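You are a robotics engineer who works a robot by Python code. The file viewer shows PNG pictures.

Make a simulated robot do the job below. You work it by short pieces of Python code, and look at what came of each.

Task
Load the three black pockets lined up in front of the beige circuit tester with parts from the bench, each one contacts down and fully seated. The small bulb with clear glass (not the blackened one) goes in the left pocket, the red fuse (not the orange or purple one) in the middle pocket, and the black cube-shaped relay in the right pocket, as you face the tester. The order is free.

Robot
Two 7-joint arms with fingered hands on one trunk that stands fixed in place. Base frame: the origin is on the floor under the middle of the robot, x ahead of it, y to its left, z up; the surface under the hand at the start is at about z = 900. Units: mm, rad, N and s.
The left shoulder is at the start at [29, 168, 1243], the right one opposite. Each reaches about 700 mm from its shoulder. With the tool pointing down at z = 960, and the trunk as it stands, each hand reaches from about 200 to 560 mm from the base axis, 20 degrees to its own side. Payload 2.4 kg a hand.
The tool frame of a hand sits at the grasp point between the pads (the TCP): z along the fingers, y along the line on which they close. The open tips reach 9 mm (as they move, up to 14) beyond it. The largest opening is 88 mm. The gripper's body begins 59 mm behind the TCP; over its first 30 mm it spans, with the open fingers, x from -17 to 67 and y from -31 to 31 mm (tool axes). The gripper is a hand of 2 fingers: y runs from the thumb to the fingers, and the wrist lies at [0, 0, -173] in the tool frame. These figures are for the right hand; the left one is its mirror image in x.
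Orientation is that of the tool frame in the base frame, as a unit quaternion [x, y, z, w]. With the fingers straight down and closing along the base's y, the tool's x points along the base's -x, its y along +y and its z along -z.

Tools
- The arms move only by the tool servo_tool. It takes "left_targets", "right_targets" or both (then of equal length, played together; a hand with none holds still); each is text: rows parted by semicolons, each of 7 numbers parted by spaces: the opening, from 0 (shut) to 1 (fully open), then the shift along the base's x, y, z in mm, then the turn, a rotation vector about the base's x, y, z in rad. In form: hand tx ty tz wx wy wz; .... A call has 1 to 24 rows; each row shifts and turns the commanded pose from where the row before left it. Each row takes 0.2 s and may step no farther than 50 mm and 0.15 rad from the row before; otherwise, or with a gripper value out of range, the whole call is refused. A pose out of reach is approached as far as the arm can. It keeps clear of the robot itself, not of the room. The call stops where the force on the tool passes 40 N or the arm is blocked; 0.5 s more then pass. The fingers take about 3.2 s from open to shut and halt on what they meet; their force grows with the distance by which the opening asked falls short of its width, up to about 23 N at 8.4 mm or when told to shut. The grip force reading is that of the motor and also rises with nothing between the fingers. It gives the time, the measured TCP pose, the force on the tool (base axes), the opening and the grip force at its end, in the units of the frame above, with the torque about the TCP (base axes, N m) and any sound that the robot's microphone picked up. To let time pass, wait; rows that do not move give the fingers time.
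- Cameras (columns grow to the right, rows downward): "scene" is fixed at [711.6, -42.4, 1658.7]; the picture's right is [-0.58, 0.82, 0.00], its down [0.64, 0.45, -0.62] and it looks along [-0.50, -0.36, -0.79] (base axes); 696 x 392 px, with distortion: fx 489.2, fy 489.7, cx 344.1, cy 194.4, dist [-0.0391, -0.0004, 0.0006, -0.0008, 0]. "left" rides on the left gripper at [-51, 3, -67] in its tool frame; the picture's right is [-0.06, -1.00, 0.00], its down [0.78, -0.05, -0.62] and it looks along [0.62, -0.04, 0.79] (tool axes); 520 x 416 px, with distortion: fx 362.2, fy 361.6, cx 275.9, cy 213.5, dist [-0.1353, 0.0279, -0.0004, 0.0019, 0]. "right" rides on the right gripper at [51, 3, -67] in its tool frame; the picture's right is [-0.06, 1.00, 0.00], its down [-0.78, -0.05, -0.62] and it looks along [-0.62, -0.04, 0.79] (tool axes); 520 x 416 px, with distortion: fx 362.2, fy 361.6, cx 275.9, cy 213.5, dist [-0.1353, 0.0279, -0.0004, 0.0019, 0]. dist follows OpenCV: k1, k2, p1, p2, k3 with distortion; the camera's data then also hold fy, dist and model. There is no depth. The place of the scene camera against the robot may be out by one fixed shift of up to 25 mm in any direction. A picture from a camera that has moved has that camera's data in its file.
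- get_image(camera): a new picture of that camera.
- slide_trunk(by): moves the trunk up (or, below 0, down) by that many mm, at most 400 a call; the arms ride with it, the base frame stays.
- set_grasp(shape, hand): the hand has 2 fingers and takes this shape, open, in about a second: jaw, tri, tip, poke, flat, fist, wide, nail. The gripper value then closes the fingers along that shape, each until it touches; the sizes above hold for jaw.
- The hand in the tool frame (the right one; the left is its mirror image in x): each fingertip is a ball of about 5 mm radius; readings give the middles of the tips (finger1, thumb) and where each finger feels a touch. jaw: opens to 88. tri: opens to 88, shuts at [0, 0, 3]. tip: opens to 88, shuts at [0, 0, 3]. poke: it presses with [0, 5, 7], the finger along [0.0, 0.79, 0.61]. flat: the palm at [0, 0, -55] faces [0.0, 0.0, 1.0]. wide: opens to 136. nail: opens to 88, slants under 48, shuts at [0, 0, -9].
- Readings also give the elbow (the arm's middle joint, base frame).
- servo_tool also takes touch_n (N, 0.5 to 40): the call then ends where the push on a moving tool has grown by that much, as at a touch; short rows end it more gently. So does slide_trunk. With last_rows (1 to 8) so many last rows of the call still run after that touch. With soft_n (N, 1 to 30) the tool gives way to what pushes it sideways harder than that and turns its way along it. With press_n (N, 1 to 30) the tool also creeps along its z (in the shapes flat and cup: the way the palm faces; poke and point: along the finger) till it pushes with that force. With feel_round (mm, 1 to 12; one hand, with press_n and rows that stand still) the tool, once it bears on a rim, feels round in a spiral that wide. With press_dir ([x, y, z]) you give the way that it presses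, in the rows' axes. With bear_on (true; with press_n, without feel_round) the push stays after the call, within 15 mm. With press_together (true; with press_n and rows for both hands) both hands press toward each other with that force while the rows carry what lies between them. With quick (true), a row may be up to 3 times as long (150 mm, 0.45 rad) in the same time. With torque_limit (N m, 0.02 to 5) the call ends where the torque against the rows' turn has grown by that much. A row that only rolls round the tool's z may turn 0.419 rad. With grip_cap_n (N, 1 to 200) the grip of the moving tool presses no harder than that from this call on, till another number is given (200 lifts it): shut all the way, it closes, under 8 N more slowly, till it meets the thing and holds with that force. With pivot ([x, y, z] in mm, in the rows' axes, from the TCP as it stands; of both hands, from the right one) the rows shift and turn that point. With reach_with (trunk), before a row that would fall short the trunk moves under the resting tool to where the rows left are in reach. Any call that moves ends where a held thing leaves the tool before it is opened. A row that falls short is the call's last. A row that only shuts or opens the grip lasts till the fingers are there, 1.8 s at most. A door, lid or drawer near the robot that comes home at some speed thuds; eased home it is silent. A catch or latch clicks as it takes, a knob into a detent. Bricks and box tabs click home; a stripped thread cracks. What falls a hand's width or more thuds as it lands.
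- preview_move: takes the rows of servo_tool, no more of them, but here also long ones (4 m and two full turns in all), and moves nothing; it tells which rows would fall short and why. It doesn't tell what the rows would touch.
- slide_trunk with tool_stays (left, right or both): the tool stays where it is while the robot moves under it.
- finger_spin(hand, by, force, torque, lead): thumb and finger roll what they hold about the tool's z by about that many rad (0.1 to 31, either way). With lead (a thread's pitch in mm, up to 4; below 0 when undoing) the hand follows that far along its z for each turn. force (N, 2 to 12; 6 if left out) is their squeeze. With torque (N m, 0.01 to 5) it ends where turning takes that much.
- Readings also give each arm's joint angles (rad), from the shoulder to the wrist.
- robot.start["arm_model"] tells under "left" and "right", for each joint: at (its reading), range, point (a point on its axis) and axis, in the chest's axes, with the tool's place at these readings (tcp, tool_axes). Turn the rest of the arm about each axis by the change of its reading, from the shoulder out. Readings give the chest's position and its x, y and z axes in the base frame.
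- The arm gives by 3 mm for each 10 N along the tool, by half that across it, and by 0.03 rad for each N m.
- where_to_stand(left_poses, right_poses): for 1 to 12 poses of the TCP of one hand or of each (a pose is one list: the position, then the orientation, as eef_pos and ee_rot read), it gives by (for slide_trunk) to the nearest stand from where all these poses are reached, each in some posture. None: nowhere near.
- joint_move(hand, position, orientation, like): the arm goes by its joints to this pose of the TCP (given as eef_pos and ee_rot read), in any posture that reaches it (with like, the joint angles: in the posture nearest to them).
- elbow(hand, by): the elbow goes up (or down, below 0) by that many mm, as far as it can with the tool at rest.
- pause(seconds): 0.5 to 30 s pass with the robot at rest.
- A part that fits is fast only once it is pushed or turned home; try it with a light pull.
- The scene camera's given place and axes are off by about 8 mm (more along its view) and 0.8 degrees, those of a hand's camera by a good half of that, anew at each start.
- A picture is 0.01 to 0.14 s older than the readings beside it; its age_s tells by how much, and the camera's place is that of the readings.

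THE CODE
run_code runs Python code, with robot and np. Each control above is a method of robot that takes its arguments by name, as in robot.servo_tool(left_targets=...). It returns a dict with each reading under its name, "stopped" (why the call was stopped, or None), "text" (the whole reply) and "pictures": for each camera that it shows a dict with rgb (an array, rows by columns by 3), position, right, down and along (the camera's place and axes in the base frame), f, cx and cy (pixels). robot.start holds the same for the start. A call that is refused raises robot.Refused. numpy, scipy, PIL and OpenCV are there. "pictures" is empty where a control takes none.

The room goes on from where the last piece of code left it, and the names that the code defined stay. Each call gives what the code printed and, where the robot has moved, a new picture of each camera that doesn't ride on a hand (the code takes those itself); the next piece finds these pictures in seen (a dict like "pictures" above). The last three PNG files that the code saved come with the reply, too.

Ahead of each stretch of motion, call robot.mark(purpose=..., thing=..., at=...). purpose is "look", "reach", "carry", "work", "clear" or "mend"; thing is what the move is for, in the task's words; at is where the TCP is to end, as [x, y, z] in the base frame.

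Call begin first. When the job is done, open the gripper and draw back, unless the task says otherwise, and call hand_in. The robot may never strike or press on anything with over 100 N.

Request:
begin()

```text
The code runs in /workdir/runs/start0.
time_s: 0.0
left_eef_pos: [357.8, -9.7, 1209.3]
left_ee_rot: [0.0, 1.0, 0.001, -0.001]
left_contact_force: [0.6, 0.1, -0.5]
left_moment: [0.01, -0.01, 0.0]
left_finger_gap: 87.9
left_grip_force: 0.0
left_shape: jaw
left_fingertips: [[0.5, 49.4, 3.5], [-0.2, -49.5, 3.1]]
left_joint angles: [1.946, 0.318, -1.482, 1.642, -1.234, 1.735, -0.202]
left_elbow: [279.0, 225.4, 1334.7]
right_eef_pos: [344.6, -357.3, 1102.8]
right_ee_rot: [-0.001, 1.0, 0.0, -0.001]
right_contact_force: [-0.4, -0.5, -0.7]
right_moment: [-0.02, 0.01, 0.02]
right_finger_gap: 87.9
right_grip_force: 0.0
right_shape: jaw
right_fingertips: [[0.1, 49.0, 5.0], [-0.1, -49.4, 3.1]]
right_joint angles: [0.798, 1.251, -0.45, 1.805, 1.41, -1.943, -1.183]
right_elbow: [112.8, -419.6, 1192.4]
trunk travel left (down, up): [-473.0, 377.0]
chest position: [12.7, -1.4, 1243.4]
chest axes: [[0.9992, 0.0005, -0.0406], [-0.0004, 1.0, 0.0015], [0.0406, -0.0014, 0.9992]]
at 0 s; pictures: scene
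```

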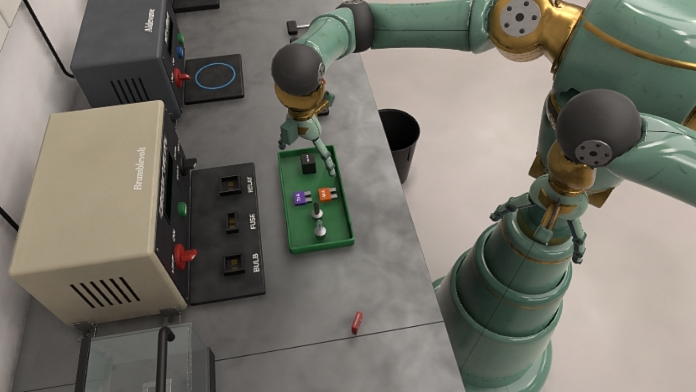

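```python
from PIL import Image
import cv2
print(robot.start.keys())
def save(p,name,sc=2,box=None):
    im=Image.fromarray(p['rgb'])
    if box: im=im.crop(box)
    im=im.resize((int(im.width*sc),int(im.height*sc)),Image.LANCZOS); im.save(name)
P={}
for c in ['scene','left','right']:
    r=robot.get_image(camera=c); P[c]=r['pictures'][c]
    print(c,{k:v for k,v in P[c].items() if k!='rgb'})
save(P['scene'],'s.png',4,(150,110,400,350))
save(P['left'],'l.png',2);save(P['right'],'r.png',2)
print(robot.start['arm_model'])
```

```text
dict_keys(['stopped', 'text', 'time_s', 'left_eef_pos', 'left_ee_rot', 'left_contact_force', 'left_moment', 'left_finger_gap', 'left_grip_force', 'left_shape', 'left_fingertips', 'left_joint angles', 'left_elbow', 'right_eef_pos', 'right_ee_rot', 'right_contact_force', 'right_moment', 'right_finger_gap', 'right_grip_force', 'right_shape', 'right_fingertips', 'right_joint angles', 'right_elbow', 'trunk travel left (down, up)', 'chest position', 'chest axes', 'pictures', 'arm_model'])
scene {'position': array([ 711.6,  -42.4, 1658.7]), 'right': array([-0.5761,  0.8174,  0.    ]), 'down': array([ 0.6428,  0.4531, -0.6176]), 'along': array([-0.5048, -0.3558, -0.7865]), 'f': 489.2, 'cx': 344.1, 'cy': 194.4, 'fy': 489.7, 'dist': array([-0.0391, -0.0004,  0.0006, -0.0008,  0.    ]), 'model': 'radial', 'age_s': 0.039}
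left {'position': array([ 408.2,   -5.5, 1276.7]), 'right': array([ 0.0642, -0.998 , -0.0023]), 'down': array([-0.7829, -0.0518,  0.6201]), 'along': array([-0.6189, -0.038 , -0.7846]), 'f': 362.2, 'cx': 275.9, 'cy': 213.5, 'fy': 361.6, 'dist': array([-0.1353,  0.0279, -0.0004,  0.0019,  0.    ]), 'model': 'radial', 'age_s': 0.035}
right {'position': array([ 293.2, -356.8, 1169.6]), 'right': array([6.020e-02, 9.982e-01, 7.000e-04]), 'down': array([ 0.7859, -0.0478,  0.6165]), 'along': array([ 0.6154, -0.0365, -0.7874]), 'f': 362.2, 'cx': 275.9, 'cy': 213.5, 'fy': 361.6, 'dist': array([-0.1353,  0.0279, -0.0004,  0.0019,  0.    ]), 'model': 'radial', 'age_s': 0.016}
{'left': {'at': [1.94569, 0.31765, -1.48161, 1.64253, -1.23412, 1.73486, -0.20246], 'range': [[-1.15192, 2.96706], [-0.40143, 2.56563], [-2.56563, 2.56563], [0.03491, 2.51327], [-2.86234, 2.86234], [-2.00713, 2.00713], [-3.00197, 3.00197]], 'point': [[16.1, 105.5, 0.1], [16.1, 169.6, 0.0], [87.7, 195.0, 28.4], [261.9, 228.3, 100.2], [301.9, 157.8, 124.0], [334.6, -6.1, 153.4], [336.9, -6.2, 98.5]], 'axis': [[-0.0001, -1.0, 0.0015], [-0.3691, 0.0014, 0.9294], [-0.8829, -0.3129, -0.3501], [0.3934, -0.0859, -0.9153], [-0.1923, 0.9659, -0.1733], [0.9785, 0.2022, 0.0408], [-0.042, 0.0018, 0.9991]], 'slides': [False, False, False, False, False, False, False], 'tcp': [341.8, -6.4, -19.5], 'tool_axes': [[-0.9991, -0.0011, -0.042], [-0.0011, 1.0, -0.0019], [0.042, -0.0018, -0.9991]]}, 'right': {'at': [0.79779, 1.25158, -0.45099, 1.80467, 1.41058, -1.94238, -1.18333], 'range': [[-1.15192, 2.96706], [-0.40143, 2.56563], [-2.56563, 2.56563], [0.03491, 2.51327], [-2.86234, 2.86234], [-2.00713, 2.00713], [-3.00197, 3.00197]], 'point': [[16.1, -101.9, 0.4], [16.1, -166.0, 0.5], [34.3, -243.1, -17.1], [102.3, -419.1, -48.3], [181.8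, -415.3, -20.0], [325.5, -355.3, 47.6], [327.8, -355.5, -7.3]], 'axis': [[-0.0001, -1.0, 0.0015], [-0.6961, -0.001, -0.718], [0.2252, -0.9498, -0.217], [-0.3102, -0.281, 0.9082], [0.8463, 0.3535, 0.3985], [0.378, -0.9256, 0.0183], [0.0424, -0.0025, -0.9991]], 'slides': [False, False, False, False, False, False, False], 'tcp': [332.8, -355.8, -125.3], 'tool_axes': [[-0.9991, -0.0007, -0.0424], [-0.0006, 1.0, -0.0025], [0.0424, -0.0025, -0.9991]]}}
at 0 s; pictures: s.png, l.png, r.png
```

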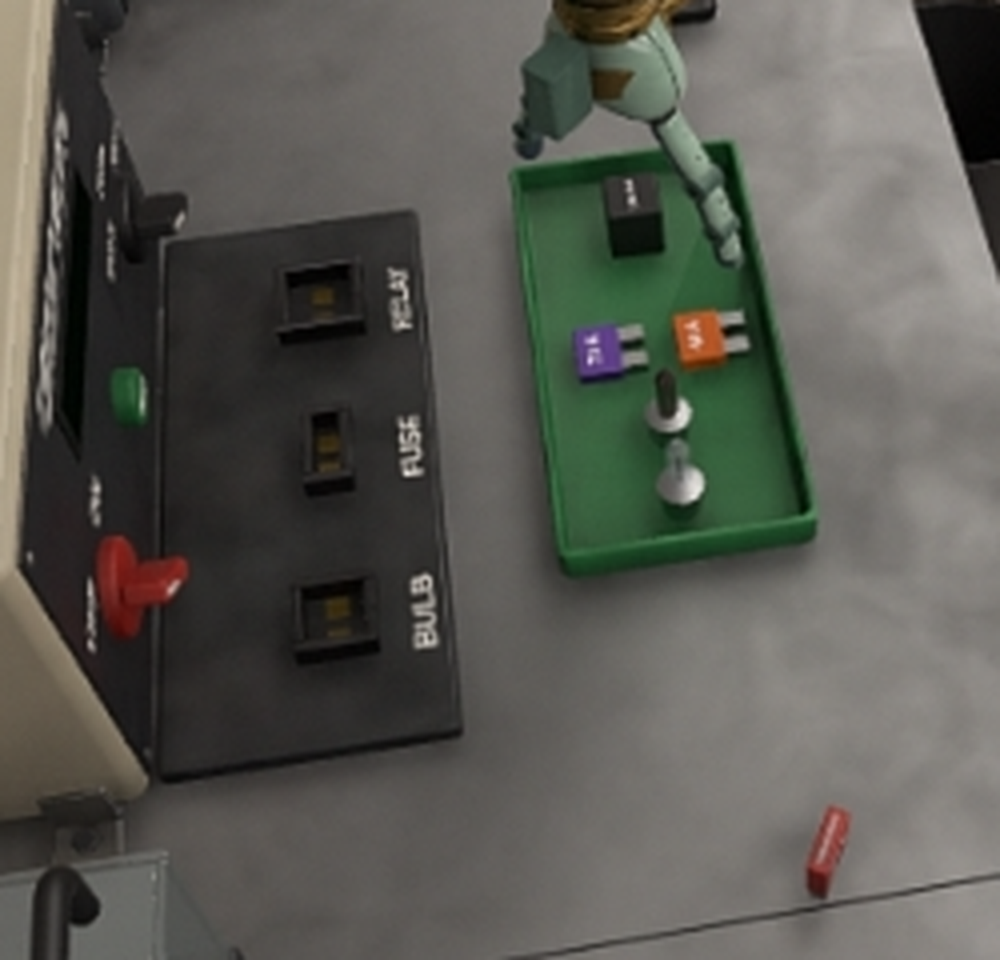

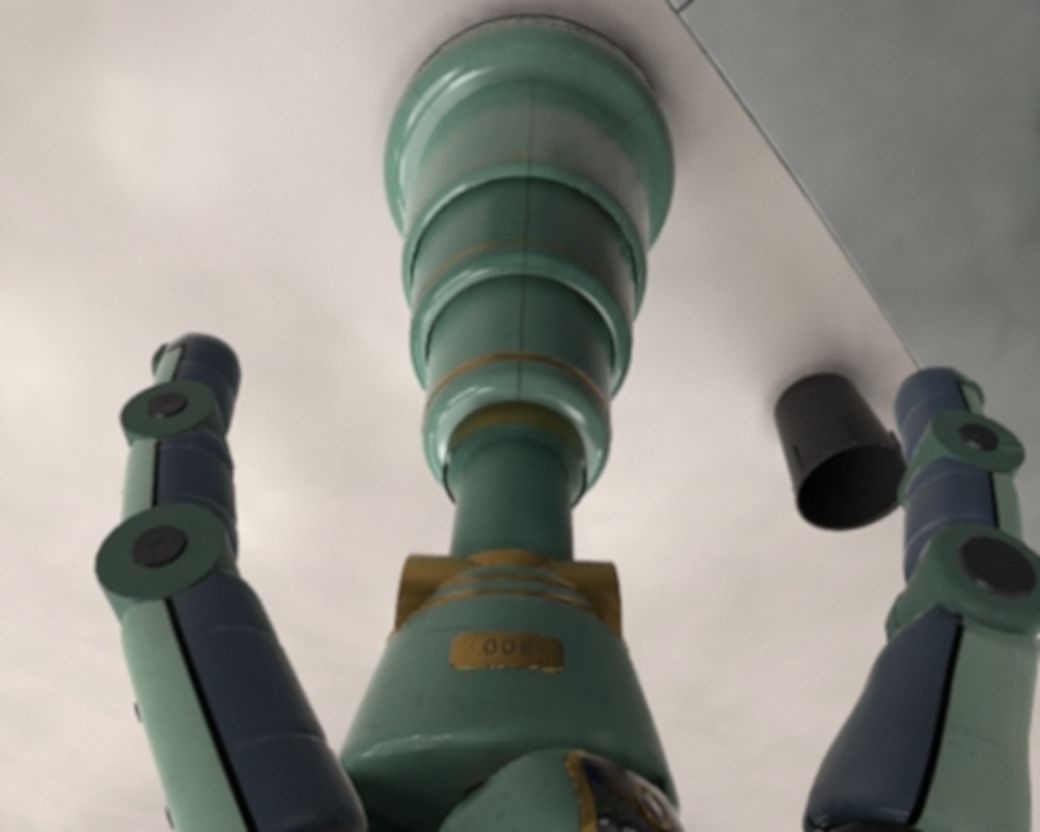

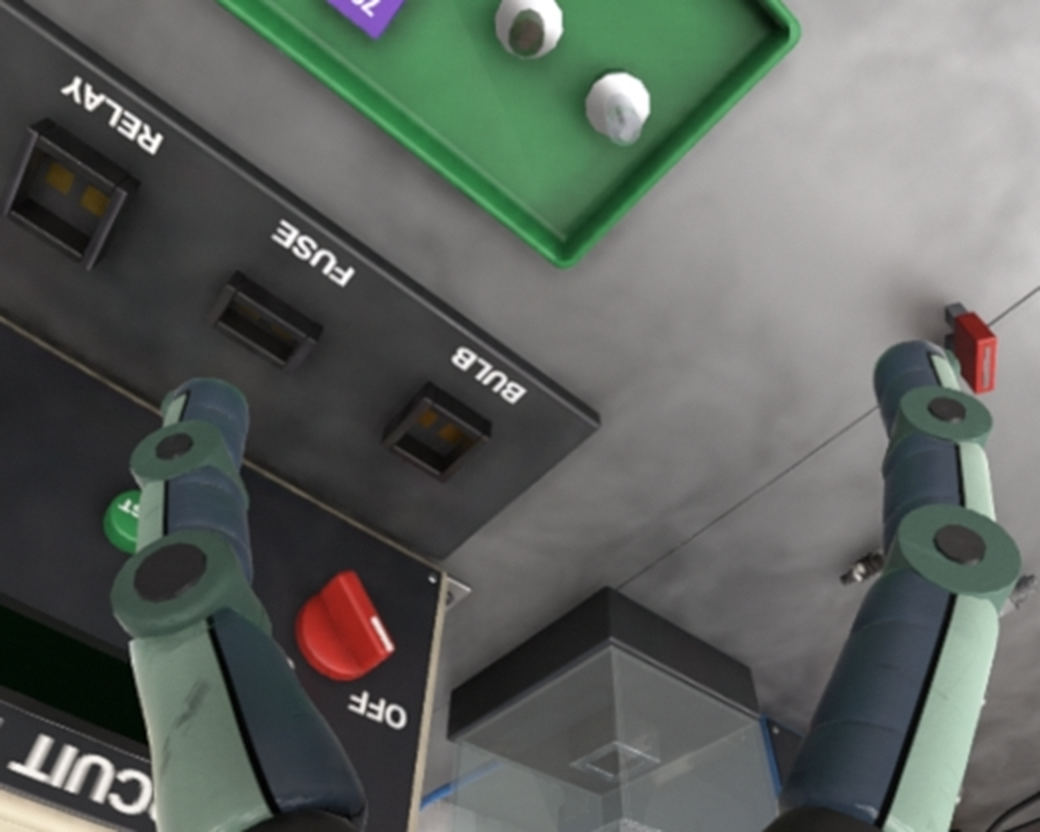

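```python
from scipy.spatial.transform import Rotation as Rot
np.set_printoptions(precision=2,suppress=True)
def KD(p): return np.array([[p['f'],0,p['cx']],[0,p['fy'],p['cy']],[0,0,1.]]),np.array(p['dist'],float)
def RC(p): return np.stack([p['right'],p['down'],p['along']],1)
def ray(p,u,v):
    K,D=KD(p); n=cv2.undistortPointsIter(np.array([[[u,v]]],float),K,D,None,None,(3,100,1e-9))[0,0]
    d=RC(p)@np.array([n[0],n[1],1]); return np.array(p['position'],float),d/np.linalg.norm(d)
def onz(p,u,v,z):
    o,d=ray(p,u,v); return o+d*(z-o[2])/d[2]
def proj(p,X):
    K,D=KD(p); X=np.atleast_2d(np.array(X,float)); c=(X-p['position'])@RC(p)
    return cv2.projectPoints(c,np.zeros(3),np.zeros(3),K,D)[0][:,0,:]
def tri(obs):
    A=np.zeros((3,3));b=np.zeros(3);rs=[]
    for p,u,v in obs:
        o,d=ray(p,u,v);M=np.eye(3)-np.outer(d,d);A+=M;b+=M@o;rs.append((o,M))
    X=np.linalg.solve(A,b);return X,np.array([np.linalg.norm(M@(X-o)) for o,M in rs])
def crop(p,box,sc,grid=10,gain=1.0,gamma=1.0):
    from PIL import ImageDraw
    a=(np.clip((p['rgb']/255.)**gamma*gain,0,1)*255).astype(np.uint8)
    im=Image.fromarray(a).crop(box); im=im.resize((im.width*sc,im.height*sc),Image.BICUBIC)
    d=ImageDraw.Draw(im)
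    if grid:
        for u in range((box[0]//grid+1)*grid,box[2],grid):
            x=(u-box[0]+.5)*sc; d.line([x,0,x,8],fill=(255,255,0)); d.text((x+2,8),str(u),fill=(255,255,0))
            for v in range((box[1]//grid+1)*grid,box[3],grid):
                y=(v-box[1]+.5)*sc; d.ellipse([x-1,y-1,x+1,y+1],fill=(0,255,255))
        for v in range((box[1]//grid+1)*grid,box[3],grid):
            y=(v-box[1]+.5)*sc; d.line([0,y,8,y],fill=(255,255,0)); d.text((10,y-5),str(v),fill=(255,255,0))
    return im
def side(ims,name):
    W=sum(i.width for i in ims);H=max(i.height for i in ims);o=Image.new('RGB',(W,H));x=0
    for i in ims:o.paste(i,(x,0));x+=i.width
    o.save(name)
S0=P['scene'];R0=P['right']
side([crop(S0,(335,300,380,345),14),crop(R0,(455,140,510,205),11)],'a.png')
side([crop(S0,(285,145,345,250),9),crop(R0,(235,0,335,85),8)],'b.png')
save(S0,'s.png',2)
print(onz(S0,356,323,900),onz(S0,356,323,930),onz(R0,490,183,930))
print('bulbpocket',tri([(S0,234,263),(R0,219,216)]))
print('fusepocket',tri([(S0,232,221),(R0,132,160)]))
print('relaypocket',tri([(S0,230,184),(R0,35,97)]))
print('plate corner',tri([(S0,265,292.5),(R0,300,210)]))
print('tray corner',tri([(S0,291,249),(R0,283,131)]))
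print('tray corner',tri([(S0,353,239),(R0,398,16)]))
```

```text
[ 432.05 -215.52  900.  ] [ 443.11 -208.68  930.  ] [ 459.3  -190.05  930.  ]
bulbpocket (array([ 476.73, -423.04,  941.42]), array([9.79, 9.79]))
fusepocket (array([ 418.28, -481.14,  944.05]), array([11.35, 11.35]))
relaypocket (array([ 361.73, -539.04,  945.5 ]), array([13.4, 13.4]))
plate corner (array([ 483.02, -353.76,  928.9 ]), array([7.08, 7.08]))
tray corner (array([ 401.12, -363.88,  947.13]), array([6.48, 6.48]))
tray corner (array([ 328.57, -292.3 ,  953.56]), array([1.19, 1.19]))
at 0 s; pictures: a.png, b.png, s.png
```

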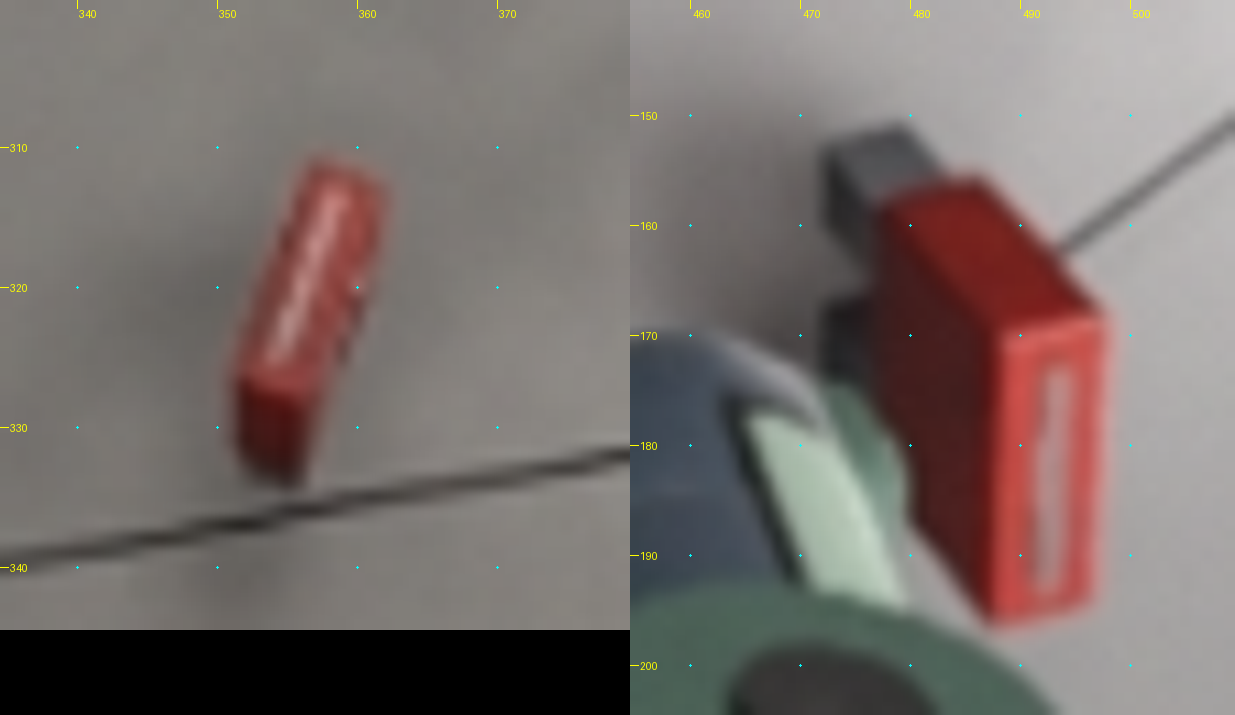

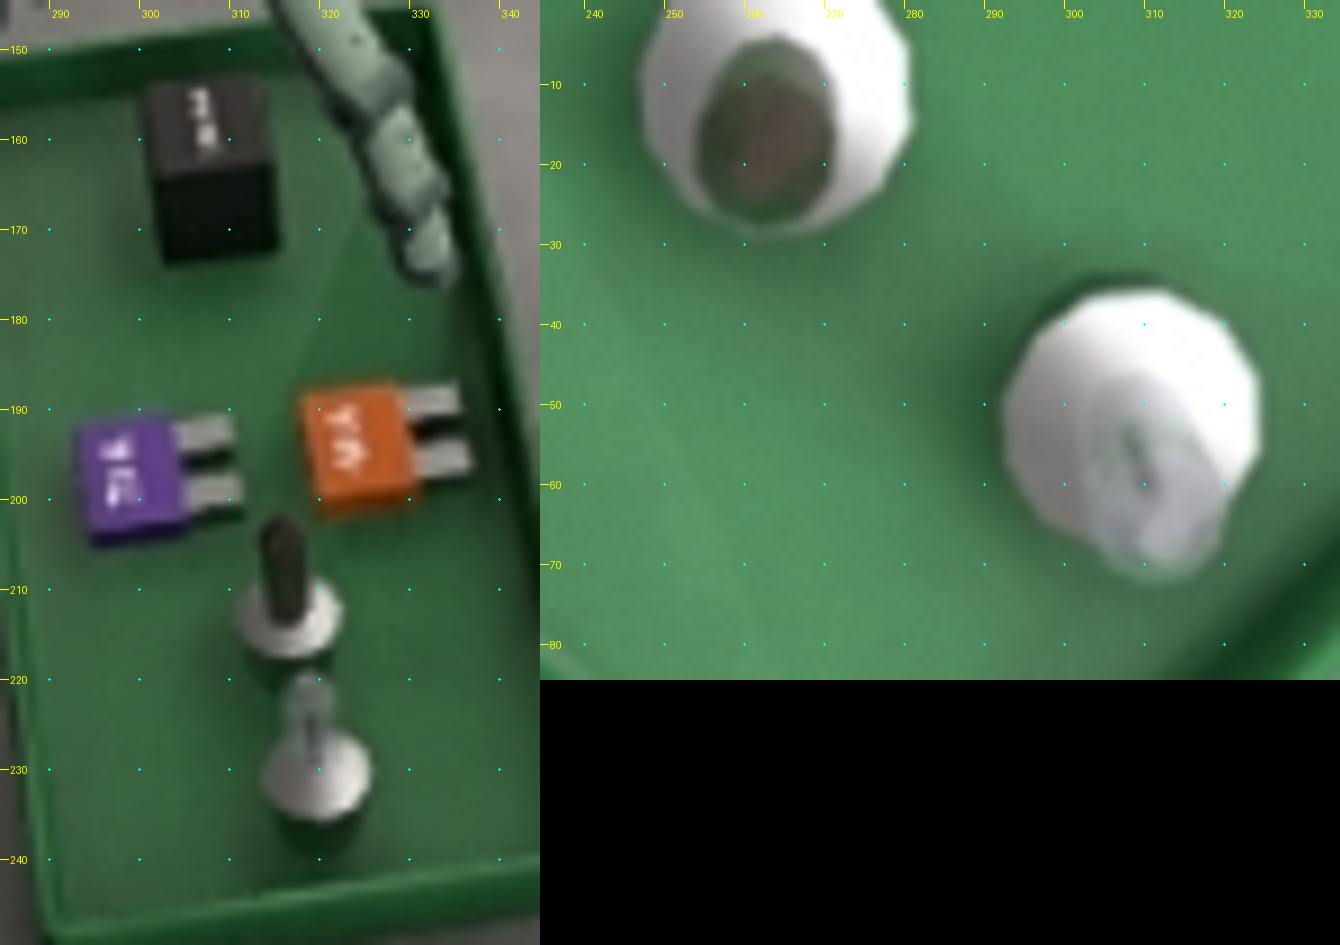

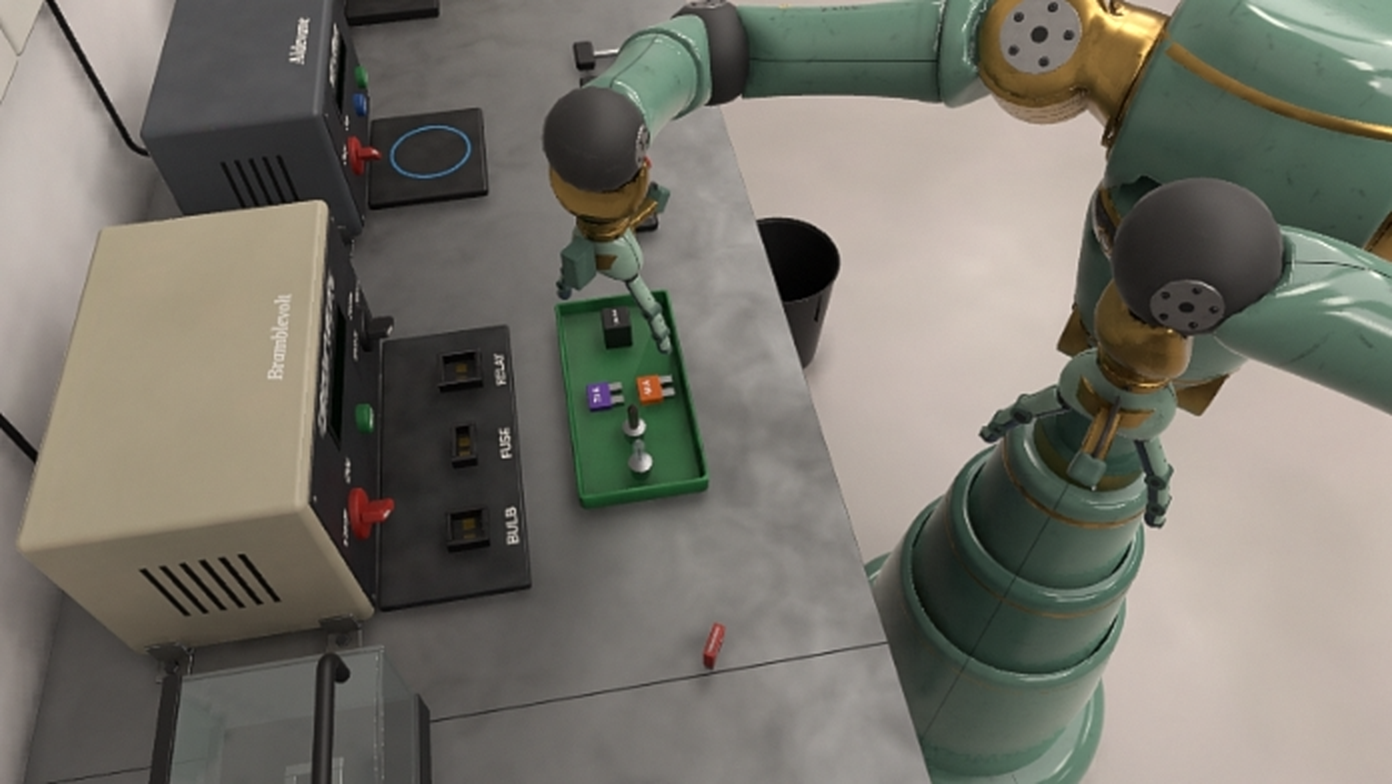

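```python
st=robot.start
for h in ['left','right']:
    Rm=Rot.from_quat(st[h+'_ee_rot']).as_matrix()
    T=np.array(st[h+'_eef_pos'])+np.array(st[h+'_fingertips'])@Rm.T
    print(h,T,proj(S0,T), proj(P[h],T))
side([crop(S0,(270,110,350,190),7),crop(S0,(480,190,600,275),7)],'a.png')
side([crop(R0,(0,50,80,140),6,gamma=.6),crop(R0,(95,125,170,195),6,gamma=.6),crop(R0,(185,180,255,250),6,gamma=.6)],'b.png')
crop(S0,(180,155,275,310),7,gamma=.6).save('c.png')
```

```text
left [[ 357.29   39.71 1205.9 ]
 [ 357.99  -59.19 1206.1 ]] [[602.87 279.63]
 [515.06 234.64]] [[ 80.28 187.54]
 [474.83 206.81]]
right [[ 344.39 -308.3  1097.8 ]
 [ 344.79 -406.7  1099.7 ]] [[340.17 187.54]
 [288.06 158.33]] [[482.87 187.97]
 [ 92.16 212.82]]
at 0 s; pictures: a.png, b.png, c.png
```

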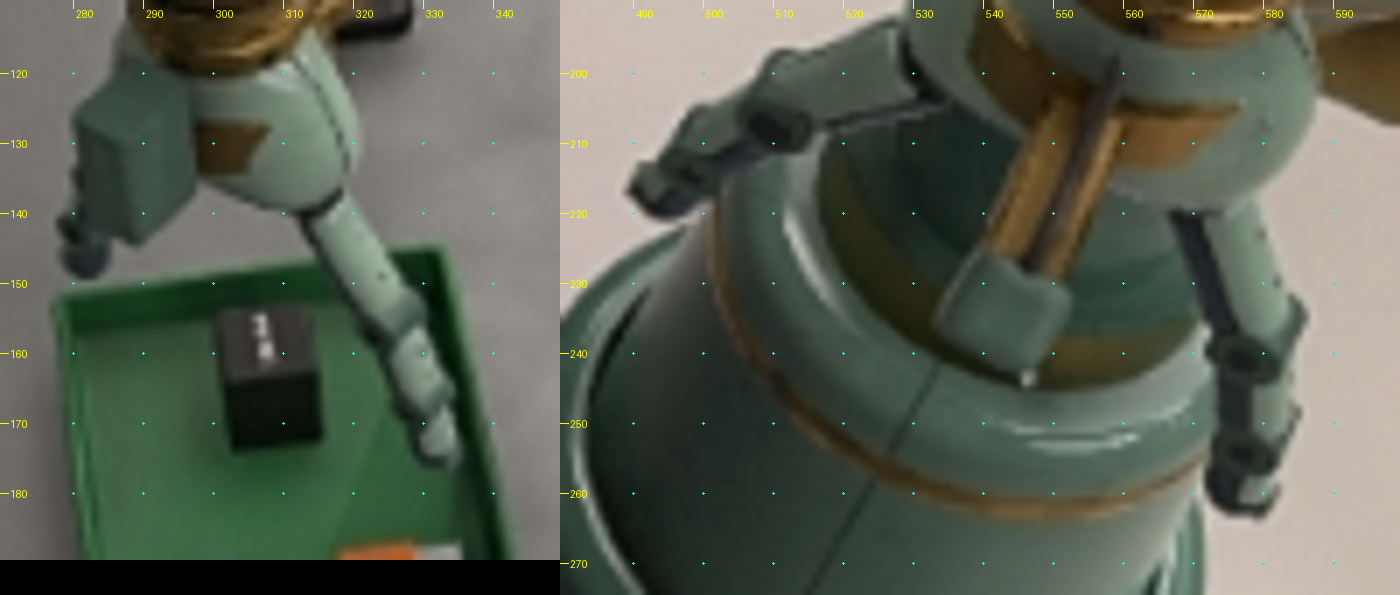

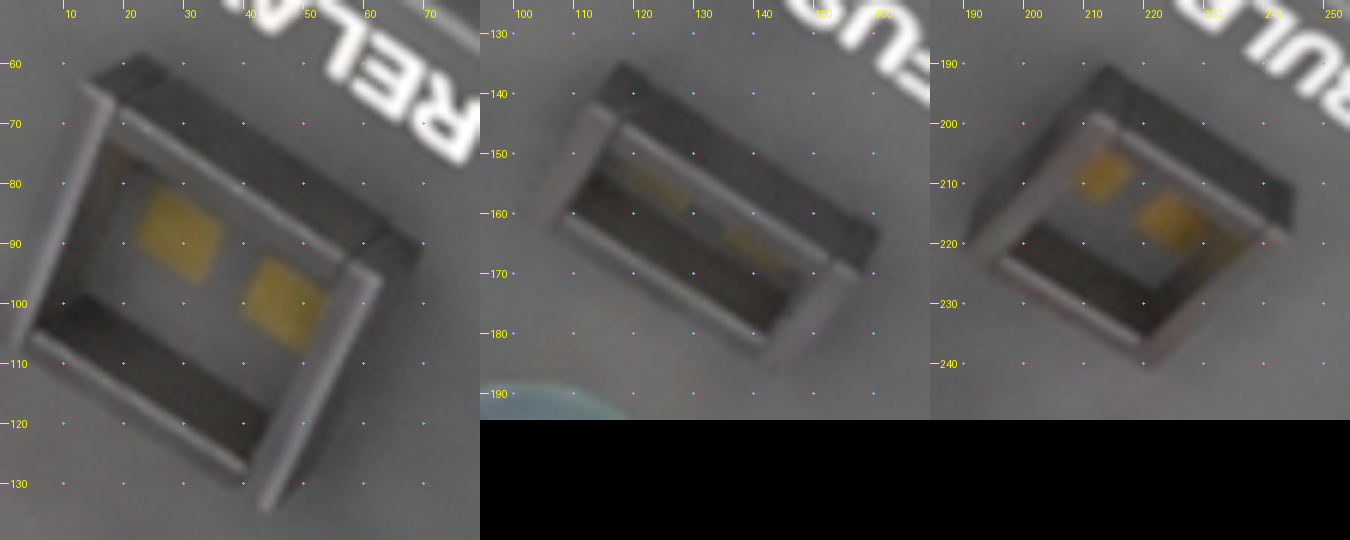

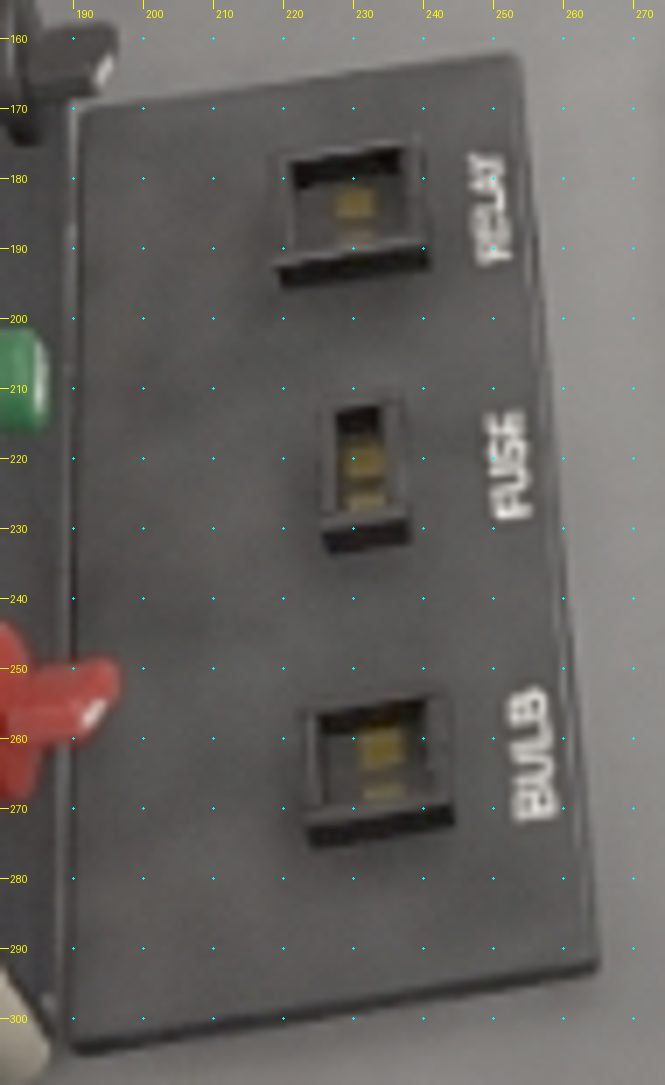

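```python
from scipy.optimize import least_squares
IM={}   # name -> dict(p, kind, T, R)
def reg(name,p,kind,T=None,q=None):
    IM[name]=dict(p=p,kind=kind,T=None if T is None else np.array(T,float),R=None if q is None else Rot.from_quat(q).as_matrix())
reg('S0',S0,'scene'); reg('R0',R0,'right',st['right_eef_pos'],st['right_ee_rot'])
CAL={'scene':np.zeros(6),'right':np.zeros(6)}
def cam(name,cal=None):
    cal=cal or CAL
    e=IM[name];p=dict(e['p']);d=cal[e['kind']];Rc=RC(p)
    p['position']=np.array(p['position'])+Rc@d[:3]
    R2=Rc@Rot.from_rotvec(d[3:]).as_matrix();p['right'],p['down'],p['along']=R2.T
    return p
OBS={}
def ob(pt,**k):
    OBS.setdefault(pt,{}).update(k)
ob('rp_rf',S0=(239,173.5),R0=(13.5,63.5));ob('rp_lf',S0=(241,190),R0=(63,96));ob('rp_lb',S0=(218.5,192.5),R0=(44,134.5))
ob('bp_rb',S0=(222.5,255.5),R0=(190,221.5));ob('bp_rf',S0=(243,253),R0=(212,197.5));ob('bp_lf',S0=(244.5,269.5),R0=(245,219));ob('bp_lb',S0=(223,272.5),R0=(222,240.5))
ob('fp_rb',S0=(225,211.5),R0=(103.5,160));ob('fp_rf',S0=(236.5,210.5),R0=(112.5,141));ob('fp_lf',S0=(238,228.5),R0=(158,170));ob('fp_lb',S0=(225.5,230),R0=(143.5,187))
ob('f1',S0=(357,310.5),R0=(488.5,170));ob('f2',S0=(362.3,312.5),R0=(497.5,168));ob('f3',S0=(357,328),R0=(496.5,194.5));ob('f4',S0=(351,326.3),R0=(487,196.5))
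ob('pl_lf',S0=(265,291.5),R0=(300,211))
ob('cone',S0=(319.7,230.5),R0=(308.5,52))
KNOWN=[('S0',[357.29,39.71,1205.9],(576,259.5),1.5),('S0',[357.99,-59.19,1206.1],(494,217),1.5),('S0',[344.39,-308.3,1097.8],(332,173),1),('S0',[344.79,-406.7,1099.7],(281.5,146),1),
 ('R0',[344.39,-308.3,1097.8],(457,190),8),('R0',[344.79,-406.7,1099.7],(103,209),8)]
def BA(verbose=True):
    names=[n for n in OBS if len(OBS[n])>=2]
    X0=np.array([tri([(cam(i),*uv) for i,uv in OBS[n].items()])[0] for n in names])
    def f(x):
        cal={'scene':x[:6],'right':x[6:12]};X=x[12:].reshape(-1,3);r=[x[:3]/18,x[3:6]/0.012,x[6:9]/np.array([3.5,3.5,6]),x[9:12]/0.007]
        C={i:cam(i,cal) for i in IM}
        for i in IM:
            idx=[k for k,n in enumerate(names) if i in OBS[n]]
            if idx: r.append(((proj(C[i],X[idx])-np.array([OBS[names[k]][i] for k in idx]))/0.7).ravel())
        for i,Xk,uv,s in KNOWN: r.append((proj(C[i],Xk)[0]-uv)/s)
        return np.concatenate(r)
    s=least_squares(f,np.concatenate([CAL['scene'],CAL['right'],X0.ravel()]),x_scale='jac',loss='soft_l1',f_scale=2)
    CAL['scene']=s.x[:6];CAL['right']=s.x[6:12]
    PT.update({n:x for n,x in zip(names,s.x[12:].reshape(-1,3))})
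    if verbose:
        print('rms',np.sqrt(np.mean(s.fun**2)));print('scene',CAL['scene'][:3],np.degrees(CAL['scene'][3:]),'right',CAL['right'][:3],np.degrees(CAL['right'][3:]))
        for n in names: print(n,PT[n],[round(float(np.linalg.norm(proj(cam(i),PT[n])[0]-uv)),1) for i,uv in OBS[n].items()])
PT={}
BA()
s=cam('S0')
print('relay top',[onz(s,*uv,935) for uv in [(300.5,154),(313.5,153),(315,162),(301.5,163.5)]])
print('tester bottom',onz(s,190,304,905),onz(s,191,170,905))
for z in [1040,1060,1080,1100]: print(z,onz(s,153,256,z),onz(s,163,102,z))
print(proj(s,R0['position']))
```

```text
rms 0.42812983020561995
scene [ 14.09   9.9  -29.9 ] [-0.89 -0.06 -0.11] right [ 1.67  0.21 -9.75] [ 0.07  0.23 -0.12]
rp_rf [ 336.59 -547.58  923.75] [0.1, 0.0]
rp_lf [ 364.82 -517.62  923.78] [0.6, 0.2]
rp_lb [ 394.62 -547.97  922.47] [0.3, 0.1]
bp_rb [ 492.   -444.8   921.22] [0.1, 0.1]
bp_rf [ 466.85 -419.95  920.32] [0.6, 0.3]
bp_lf [ 490.68 -393.42  922.77] [0.2, 0.1]
bp_lb [ 516.36 -418.73  922.18] [0.5, 0.3]
fp_rb [ 421.11 -503.73  924.28] [0.8, 0.3]
fp_rf [ 405.67 -491.11  922.27] [0.2, 0.1]
fp_lf [ 434.46 -460.07  923.17] [0.0, 0.0]
fp_lb [ 450.21 -477.    923.26] [0.2, 0.1]
f1 [ 443.49 -188.37  932.38] [0.3, 0.1]
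f2 [ 442.   -180.36  931.87] [0.4, 0.2]
f3 [ 468.83 -172.74  932.15] [0.6, 0.3]
f4 [ 470.98 -181.14  931.89] [0.3, 0.1]
pl_lf [ 496.88 -343.14  906.8 ] [0.1, 0.1]
cone [ 349.5  -335.52  920.61] [0.3, 0.1]
relay top [array([ 232.01, -472.9 ,  935.  ]), array([ 214.59, -453.  ,  935.  ]), array([ 232.08, -435.8 ,  935.  ]), array([ 250.83, -455.43,  935.  ])]
tester bottom [ 588.28 -432.88  905.  ] [ 377.33 -648.83  905.  ]
1040 [ 590.05 -461.75 1040.  ] [ 349.21 -707.65 1040.  ]
1060 [ 594.29 -447.73 1060.  ] [ 361.03 -685.89 1060.  ]
1080 [ 598.54 -433.7  1080.  ] [ 372.84 -664.14 1080.  ]
1100 [ 602.78 -419.68 1100.  ] [ 384.66 -642.39 1100.  ]
[[324.78 107.49]]
at 0 s; pictures: none, as the robot has not moved
```

```python
s=cam('S0');r0=cam('R0')
print(proj(s,[[396,-354,1170],[345,-385,1158],[345,-408,1170],[345,-357,1158],[345,-357,1276]]))
print('red knob tip',tri([(s,194.5,255.5),(r0,191,316)]))
print('green',tri([(s,184,209),(r0,66,256)]))
crop(S0,(255,35,355,185),7).save('a.png')
def qyaw(deg,tilt=None):
    Rm=Rot.from_euler('z',deg,degrees=True)*Rot.from_quat([0,1,0,0])
    return Rm
for name,pos,yaw in [('bulb',[350,-335,935],0),('bp',[491,-419,942],0),('fuse',[456,-181,928],15),('fp',[428,-483,934],45.7),('fp',[428,-483,934],-44.3),('relay',[232,-454,930],-44),('rp',[365,-548,935],-44.3),('rp',[365,-548,935],45.7),('bp',[491,-419,942],-44),('bp',[491,-419,942],45)]:
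    r=robot.where_to_stand(right_poses=[pos+list(qyaw(yaw).as_quat())]);print(name,yaw,r['text'])
```

```text
[[282.46 149.34]
 [289.12 125.27]
 [276.44 113.18]
 [303.88 133.06]
 [297.97  68.28]]
red knob tip (array([ 539.95, -441.56,  991.37]), array([0.07, 0.07]))
green (array([ 479.16, -537.09,  975.04]), array([1.21, 1.21]))
bulb 0 by: 0.0
bp 0 by: None
fuse 15 by: -100.0
fp 45.7 by: -200.0
fp -44.3 by: -200.0
relay -44 by: 0.0
rp -44.3 by: -200.0
rp 45.7 by: -200.0
bp -44 by: None
bp 45 by: None
at 0 s; pictures: scene, a.png
```

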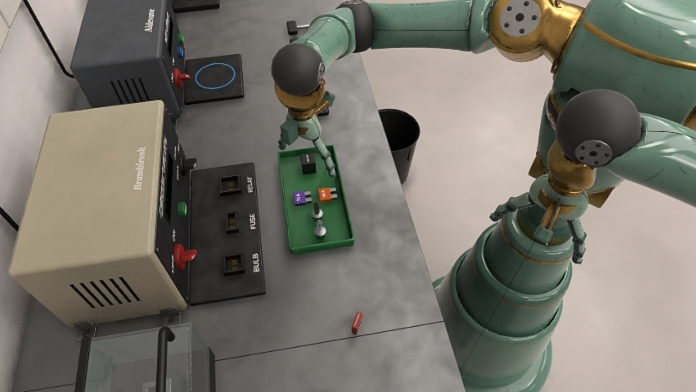

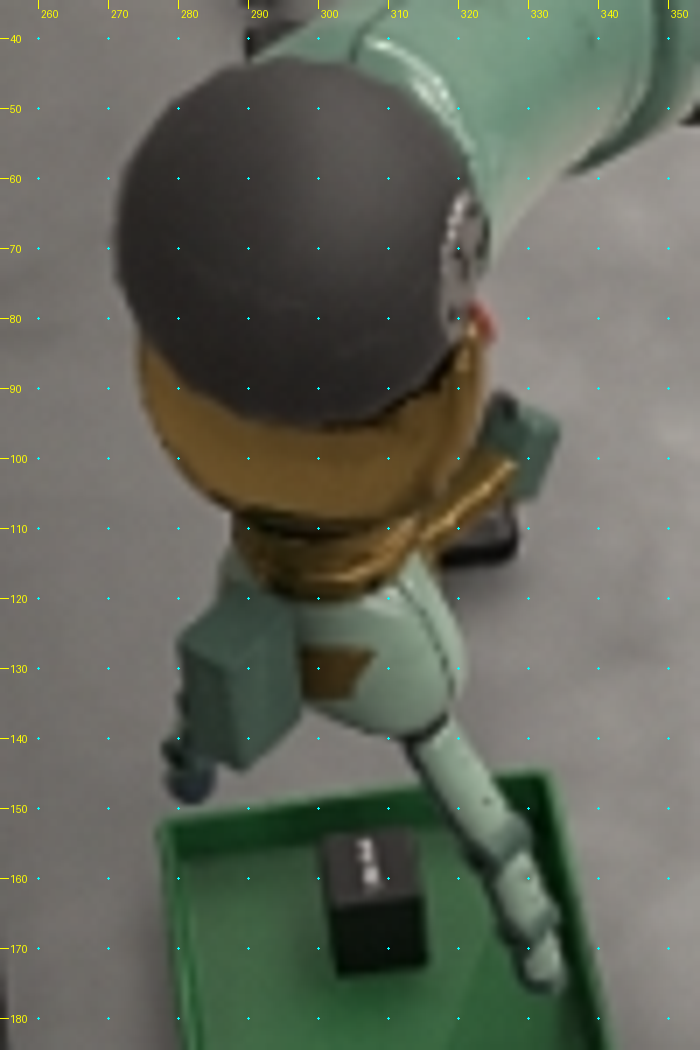

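```python
def ori(yaw,tilt):
    # fingers point outward (along the heading) by tilt
    return Rot.from_euler('z',yaw,degrees=True)*Rot.from_euler('y',-tilt,degrees=True)*Rot.from_quat([0,1,0,0])
print(ori(-44,20).as_matrix())
for tilt in [10,14,17,20]:
  out=[]
  for name,pos,yaw in [('bulb',[350,-335,935],-35),('bp',[495,-421,940],-35),('fuse',[456,-181,926],-74.5),('fp',[431,-486,930],-44.3),('relay',[232,-454,928],-44),('rp',[368,-551,930],-44.3)]:
    r=robot.where_to_stand(right_poses=[pos+list(ori(yaw,tilt).as_quat())]);out.append((name,r['by']))
  print(tilt,out)
```

```text
[[-0.68  0.69  0.25]
 [ 0.65  0.72 -0.24]
 [-0.34  0.   -0.94]]
10 [('bulb', 0.0), ('bp', -200.0), ('fuse', -100.0), ('fp', -200.0), ('relay', 0.0), ('rp', -200.0)]
14 [('bulb', 0.0), ('bp', -200.0), ('fuse', -100.0), ('fp', -200.0), ('relay', 0.0), ('rp', -200.0)]
17 [('bulb', 0.0), ('bp', -200.0), ('fuse', -100.0), ('fp', -200.0), ('relay', 0.0), ('rp', -200.0)]
20 [('bulb', 0.0), ('bp', -200.0), ('fuse', -100.0), ('fp', -200.0), ('relay', 0.0), ('rp', -200.0)]
at 0 s; pictures: scene
```

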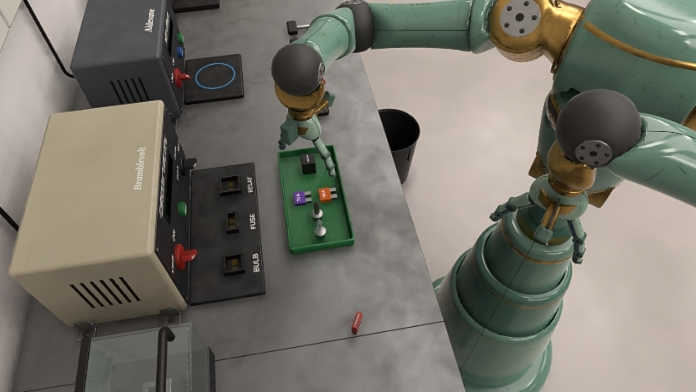

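```python
LAST=dict(st)
def pose(r=None):
    r=r or LAST
    return np.array(r['right_eef_pos'],float),Rot.from_quat(r['right_ee_rot'])
def fmt(rows): return '; '.join(' '.join('%.4f'%v for v in r) for r in rows)
def prev(wps):
    p,R=pose();rows=[]
    for q,Rq in wps:
        rows.append([1,*(np.array(q)-p),*(Rq*R.inv()).as_rotvec()]);p=np.array(q);R=Rq
    return robot.preview_move(right_targets=fmt(rows))['text']
for t in [0,12,20,28]:
    print(t,prev([([350,-335,935],ori(-35,t)),([495,-421,990],ori(-35,t)),([495,-421,940],ori(-35,t)),([456,-181,990],ori(-74.5,t)),([456,-181,926],ori(-74.5,t)),([431,-486,990],ori(-44.3,t)),([431,-486,930],ori(-44.3,t)),([232,-454,928],ori(-44,t)),([368,-551,930],ori(-44.3,t))]))
```

```text
0 right hand would fall short: row 2, 3, 7, 9 (row 2: the arm is stretched; short by 14.0 mm and 0.0 rad; the last pose is in reach with the trunk moved by -50.0 mm; with reach_with the robot looks for a place from which the rows are in reach)
right fingertips at the last pose, as now bent (base frame): [[400.0, -516.0, 927.0], [332.0, -587.0, 928.0]]
12 every row is in reach
right fingertips at the last pose, as now bent (base frame): [[401.0, -517.0, 927.0], [332.0, -587.0, 928.0]]
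20 every row is in reach
right fingertips at the last pose, as now bent (base frame): [[401.0, -517.0, 927.0], [333.0, -587.0, 928.0]]
28 every row is in reach
right fingertips at the last pose, as now bent (base frame): [[402.0, -518.0, 927.0], [333.0, -588.0, 928.0]]
at 0 s; pictures: scene
```

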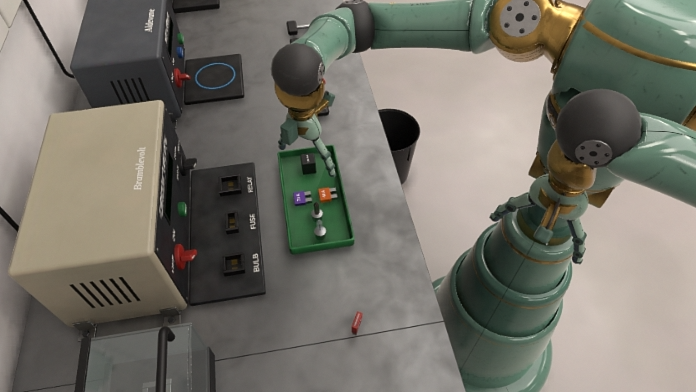

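```python
GRIP=[1.0]
def show(r):
    print({k:r[k] for k in ['stopped','time_s','right_eef_pos','right_contact_force','right_moment','right_finger_gap','right_grip_force','right_fingertips'] if k in r})
    for l in r['text'].split('\n'):
        if not l.startswith(('left_','right_eef','right_ee_rot','right_contact','right_moment','right_finger_gap','right_fingertips','right_grip_force','right_shape','chest axes','time_s','trunk')): print('  ',l)
def path(wps,step=30,astep=0.1,g=None,ease=True):
    # wps: list of (pos,Rot); one flowing path, the opening goes to g on the way
    p,R=pose();ps=[p];Rs=[R];c=[0]
    for q,Rq in wps:
        q=np.array(q,float);Rq=Rs[-1] if Rq is None else Rq
        c.append(c[-1]+max(np.linalg.norm(q-ps[-1])/step,(Rq*Rs[-1].inv()).magnitude()/astep,1e-3));ps.append(q);Rs.append(Rq)
    n=max(int(np.ceil(c[-1])),1)
    w=np.ones(n)
    if ease and n>=2: w=np.r_[.5,np.ones(n-1),.5]
    ts=np.cumsum(w)/w.sum()*c[-1];rows=[];g=GRIP[0] if g is None else g
    for t in ts:
        k=min(max(np.searchsorted(c,t-1e-9)-1,0),len(wps)-1);a=(t-c[k])/(c[k+1]-c[k])
        q=ps[k]+a*(ps[k+1]-ps[k]);Rq=Rot.from_rotvec(a*(Rs[k+1]*Rs[k].inv()).as_rotvec())*Rs[k]
        rows.append([g,*(q-p),*(Rq*R.inv()).as_rotvec()]);p,R=q,Rq
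    return rows
def run(rows,**k):
    global LAST
    r=robot.servo_tool(right_targets=fmt(rows),**k);LAST=r;GRIP[0]=rows[-1][0];show(r);return r
def snap(name):
    r=robot.get_image(camera='right');reg(name,r['pictures']['right'],'right',LAST['right_eef_pos'],LAST['right_ee_rot']);IM[name]['tips']=np.array(LAST['right_fingertips']);return IM[name]['p']
robot.mark(purpose='reach',thing='small bulb with clear glass',at=[350,-335,935])
r=run(path([([330,-335,1010],ori(0,16))],step=20,g=0.4))
R1=snap('R1');save(R1,'r.png',2)
```

```text
{'stopped': None, 'time_s': 2.4, 'right_eef_pos': [327.2, -335.7, 1012.0], 'right_contact_force': [-0.1, -0.2, 0.7], 'right_moment': [-0.01, -0.03, 0.01], 'right_finger_gap': 34.5, 'right_grip_force': 0.0, 'right_fingertips': [[0.0, 23.7, 2.5], [0.4, -23.2, 3.0]]}
   right_joint angles: [0.335, 1.573, -0.555, 2.105, 1.279, -1.11, -0.967]
   right_elbow: [57.0, -438.9, 1238.4]
   right joints allow a turn about the tool's z of: [3.84, -1.92]
   chest position: [12.3, -1.4, 1243.4]
at 2 s; pictures: scene, r.png
```

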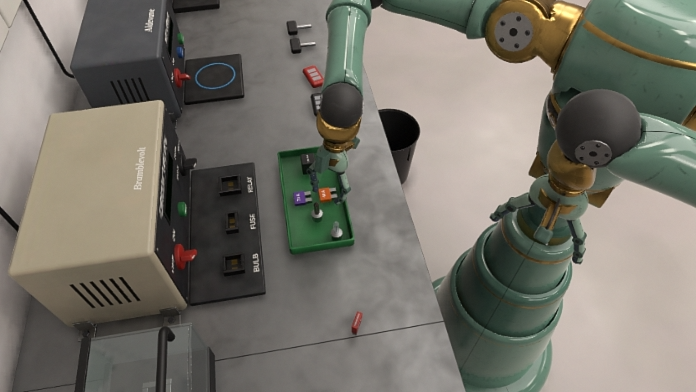

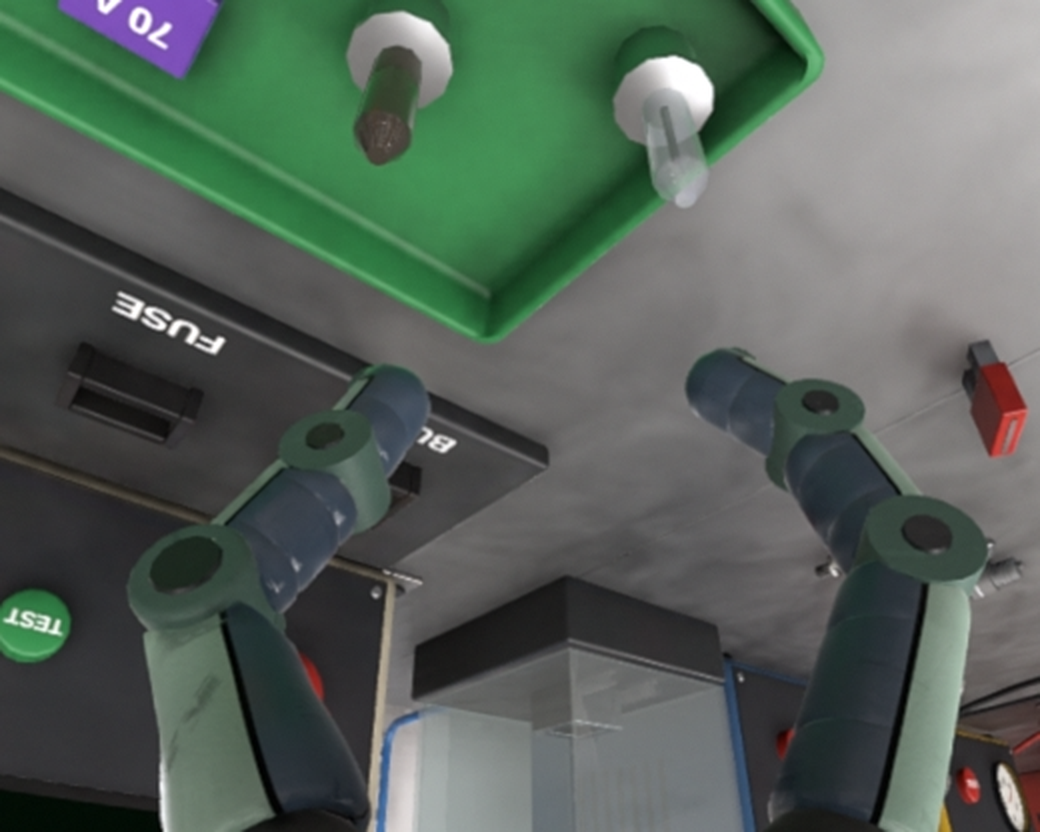

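```python
S1=robot.get_image(camera='scene')['pictures']['scene'];reg('S1',S1,'scene')
R1b=robot.get_image(camera='right')['pictures']['right']
side([crop(S0,(270,110,365,260),6),crop(S1,(270,110,365,260),6)],'a.png')
side([crop(R1,(295,5,365,110),8),crop(R1b,(295,5,365,110),8)],'b.png')
side([crop(R1,(20,160,110,230),6,gamma=.6),crop(R1,(470,160,520,235),9),crop(R1,(240,205,290,255),6)],'c.png')
print(R1['position'],R1b['position'],LAST['right_ee_rot'],(pose()[1]*ori(0,16).inv()).as_rotvec())
```

```text
[ 262.  -333.5 1061.3] [ 262.  -333.5 1061.3] [0.002, 0.99, 0.002, 0.14] [ 0. -0. -0.]
at 2 s; pictures: a.png, b.png, c.png
```

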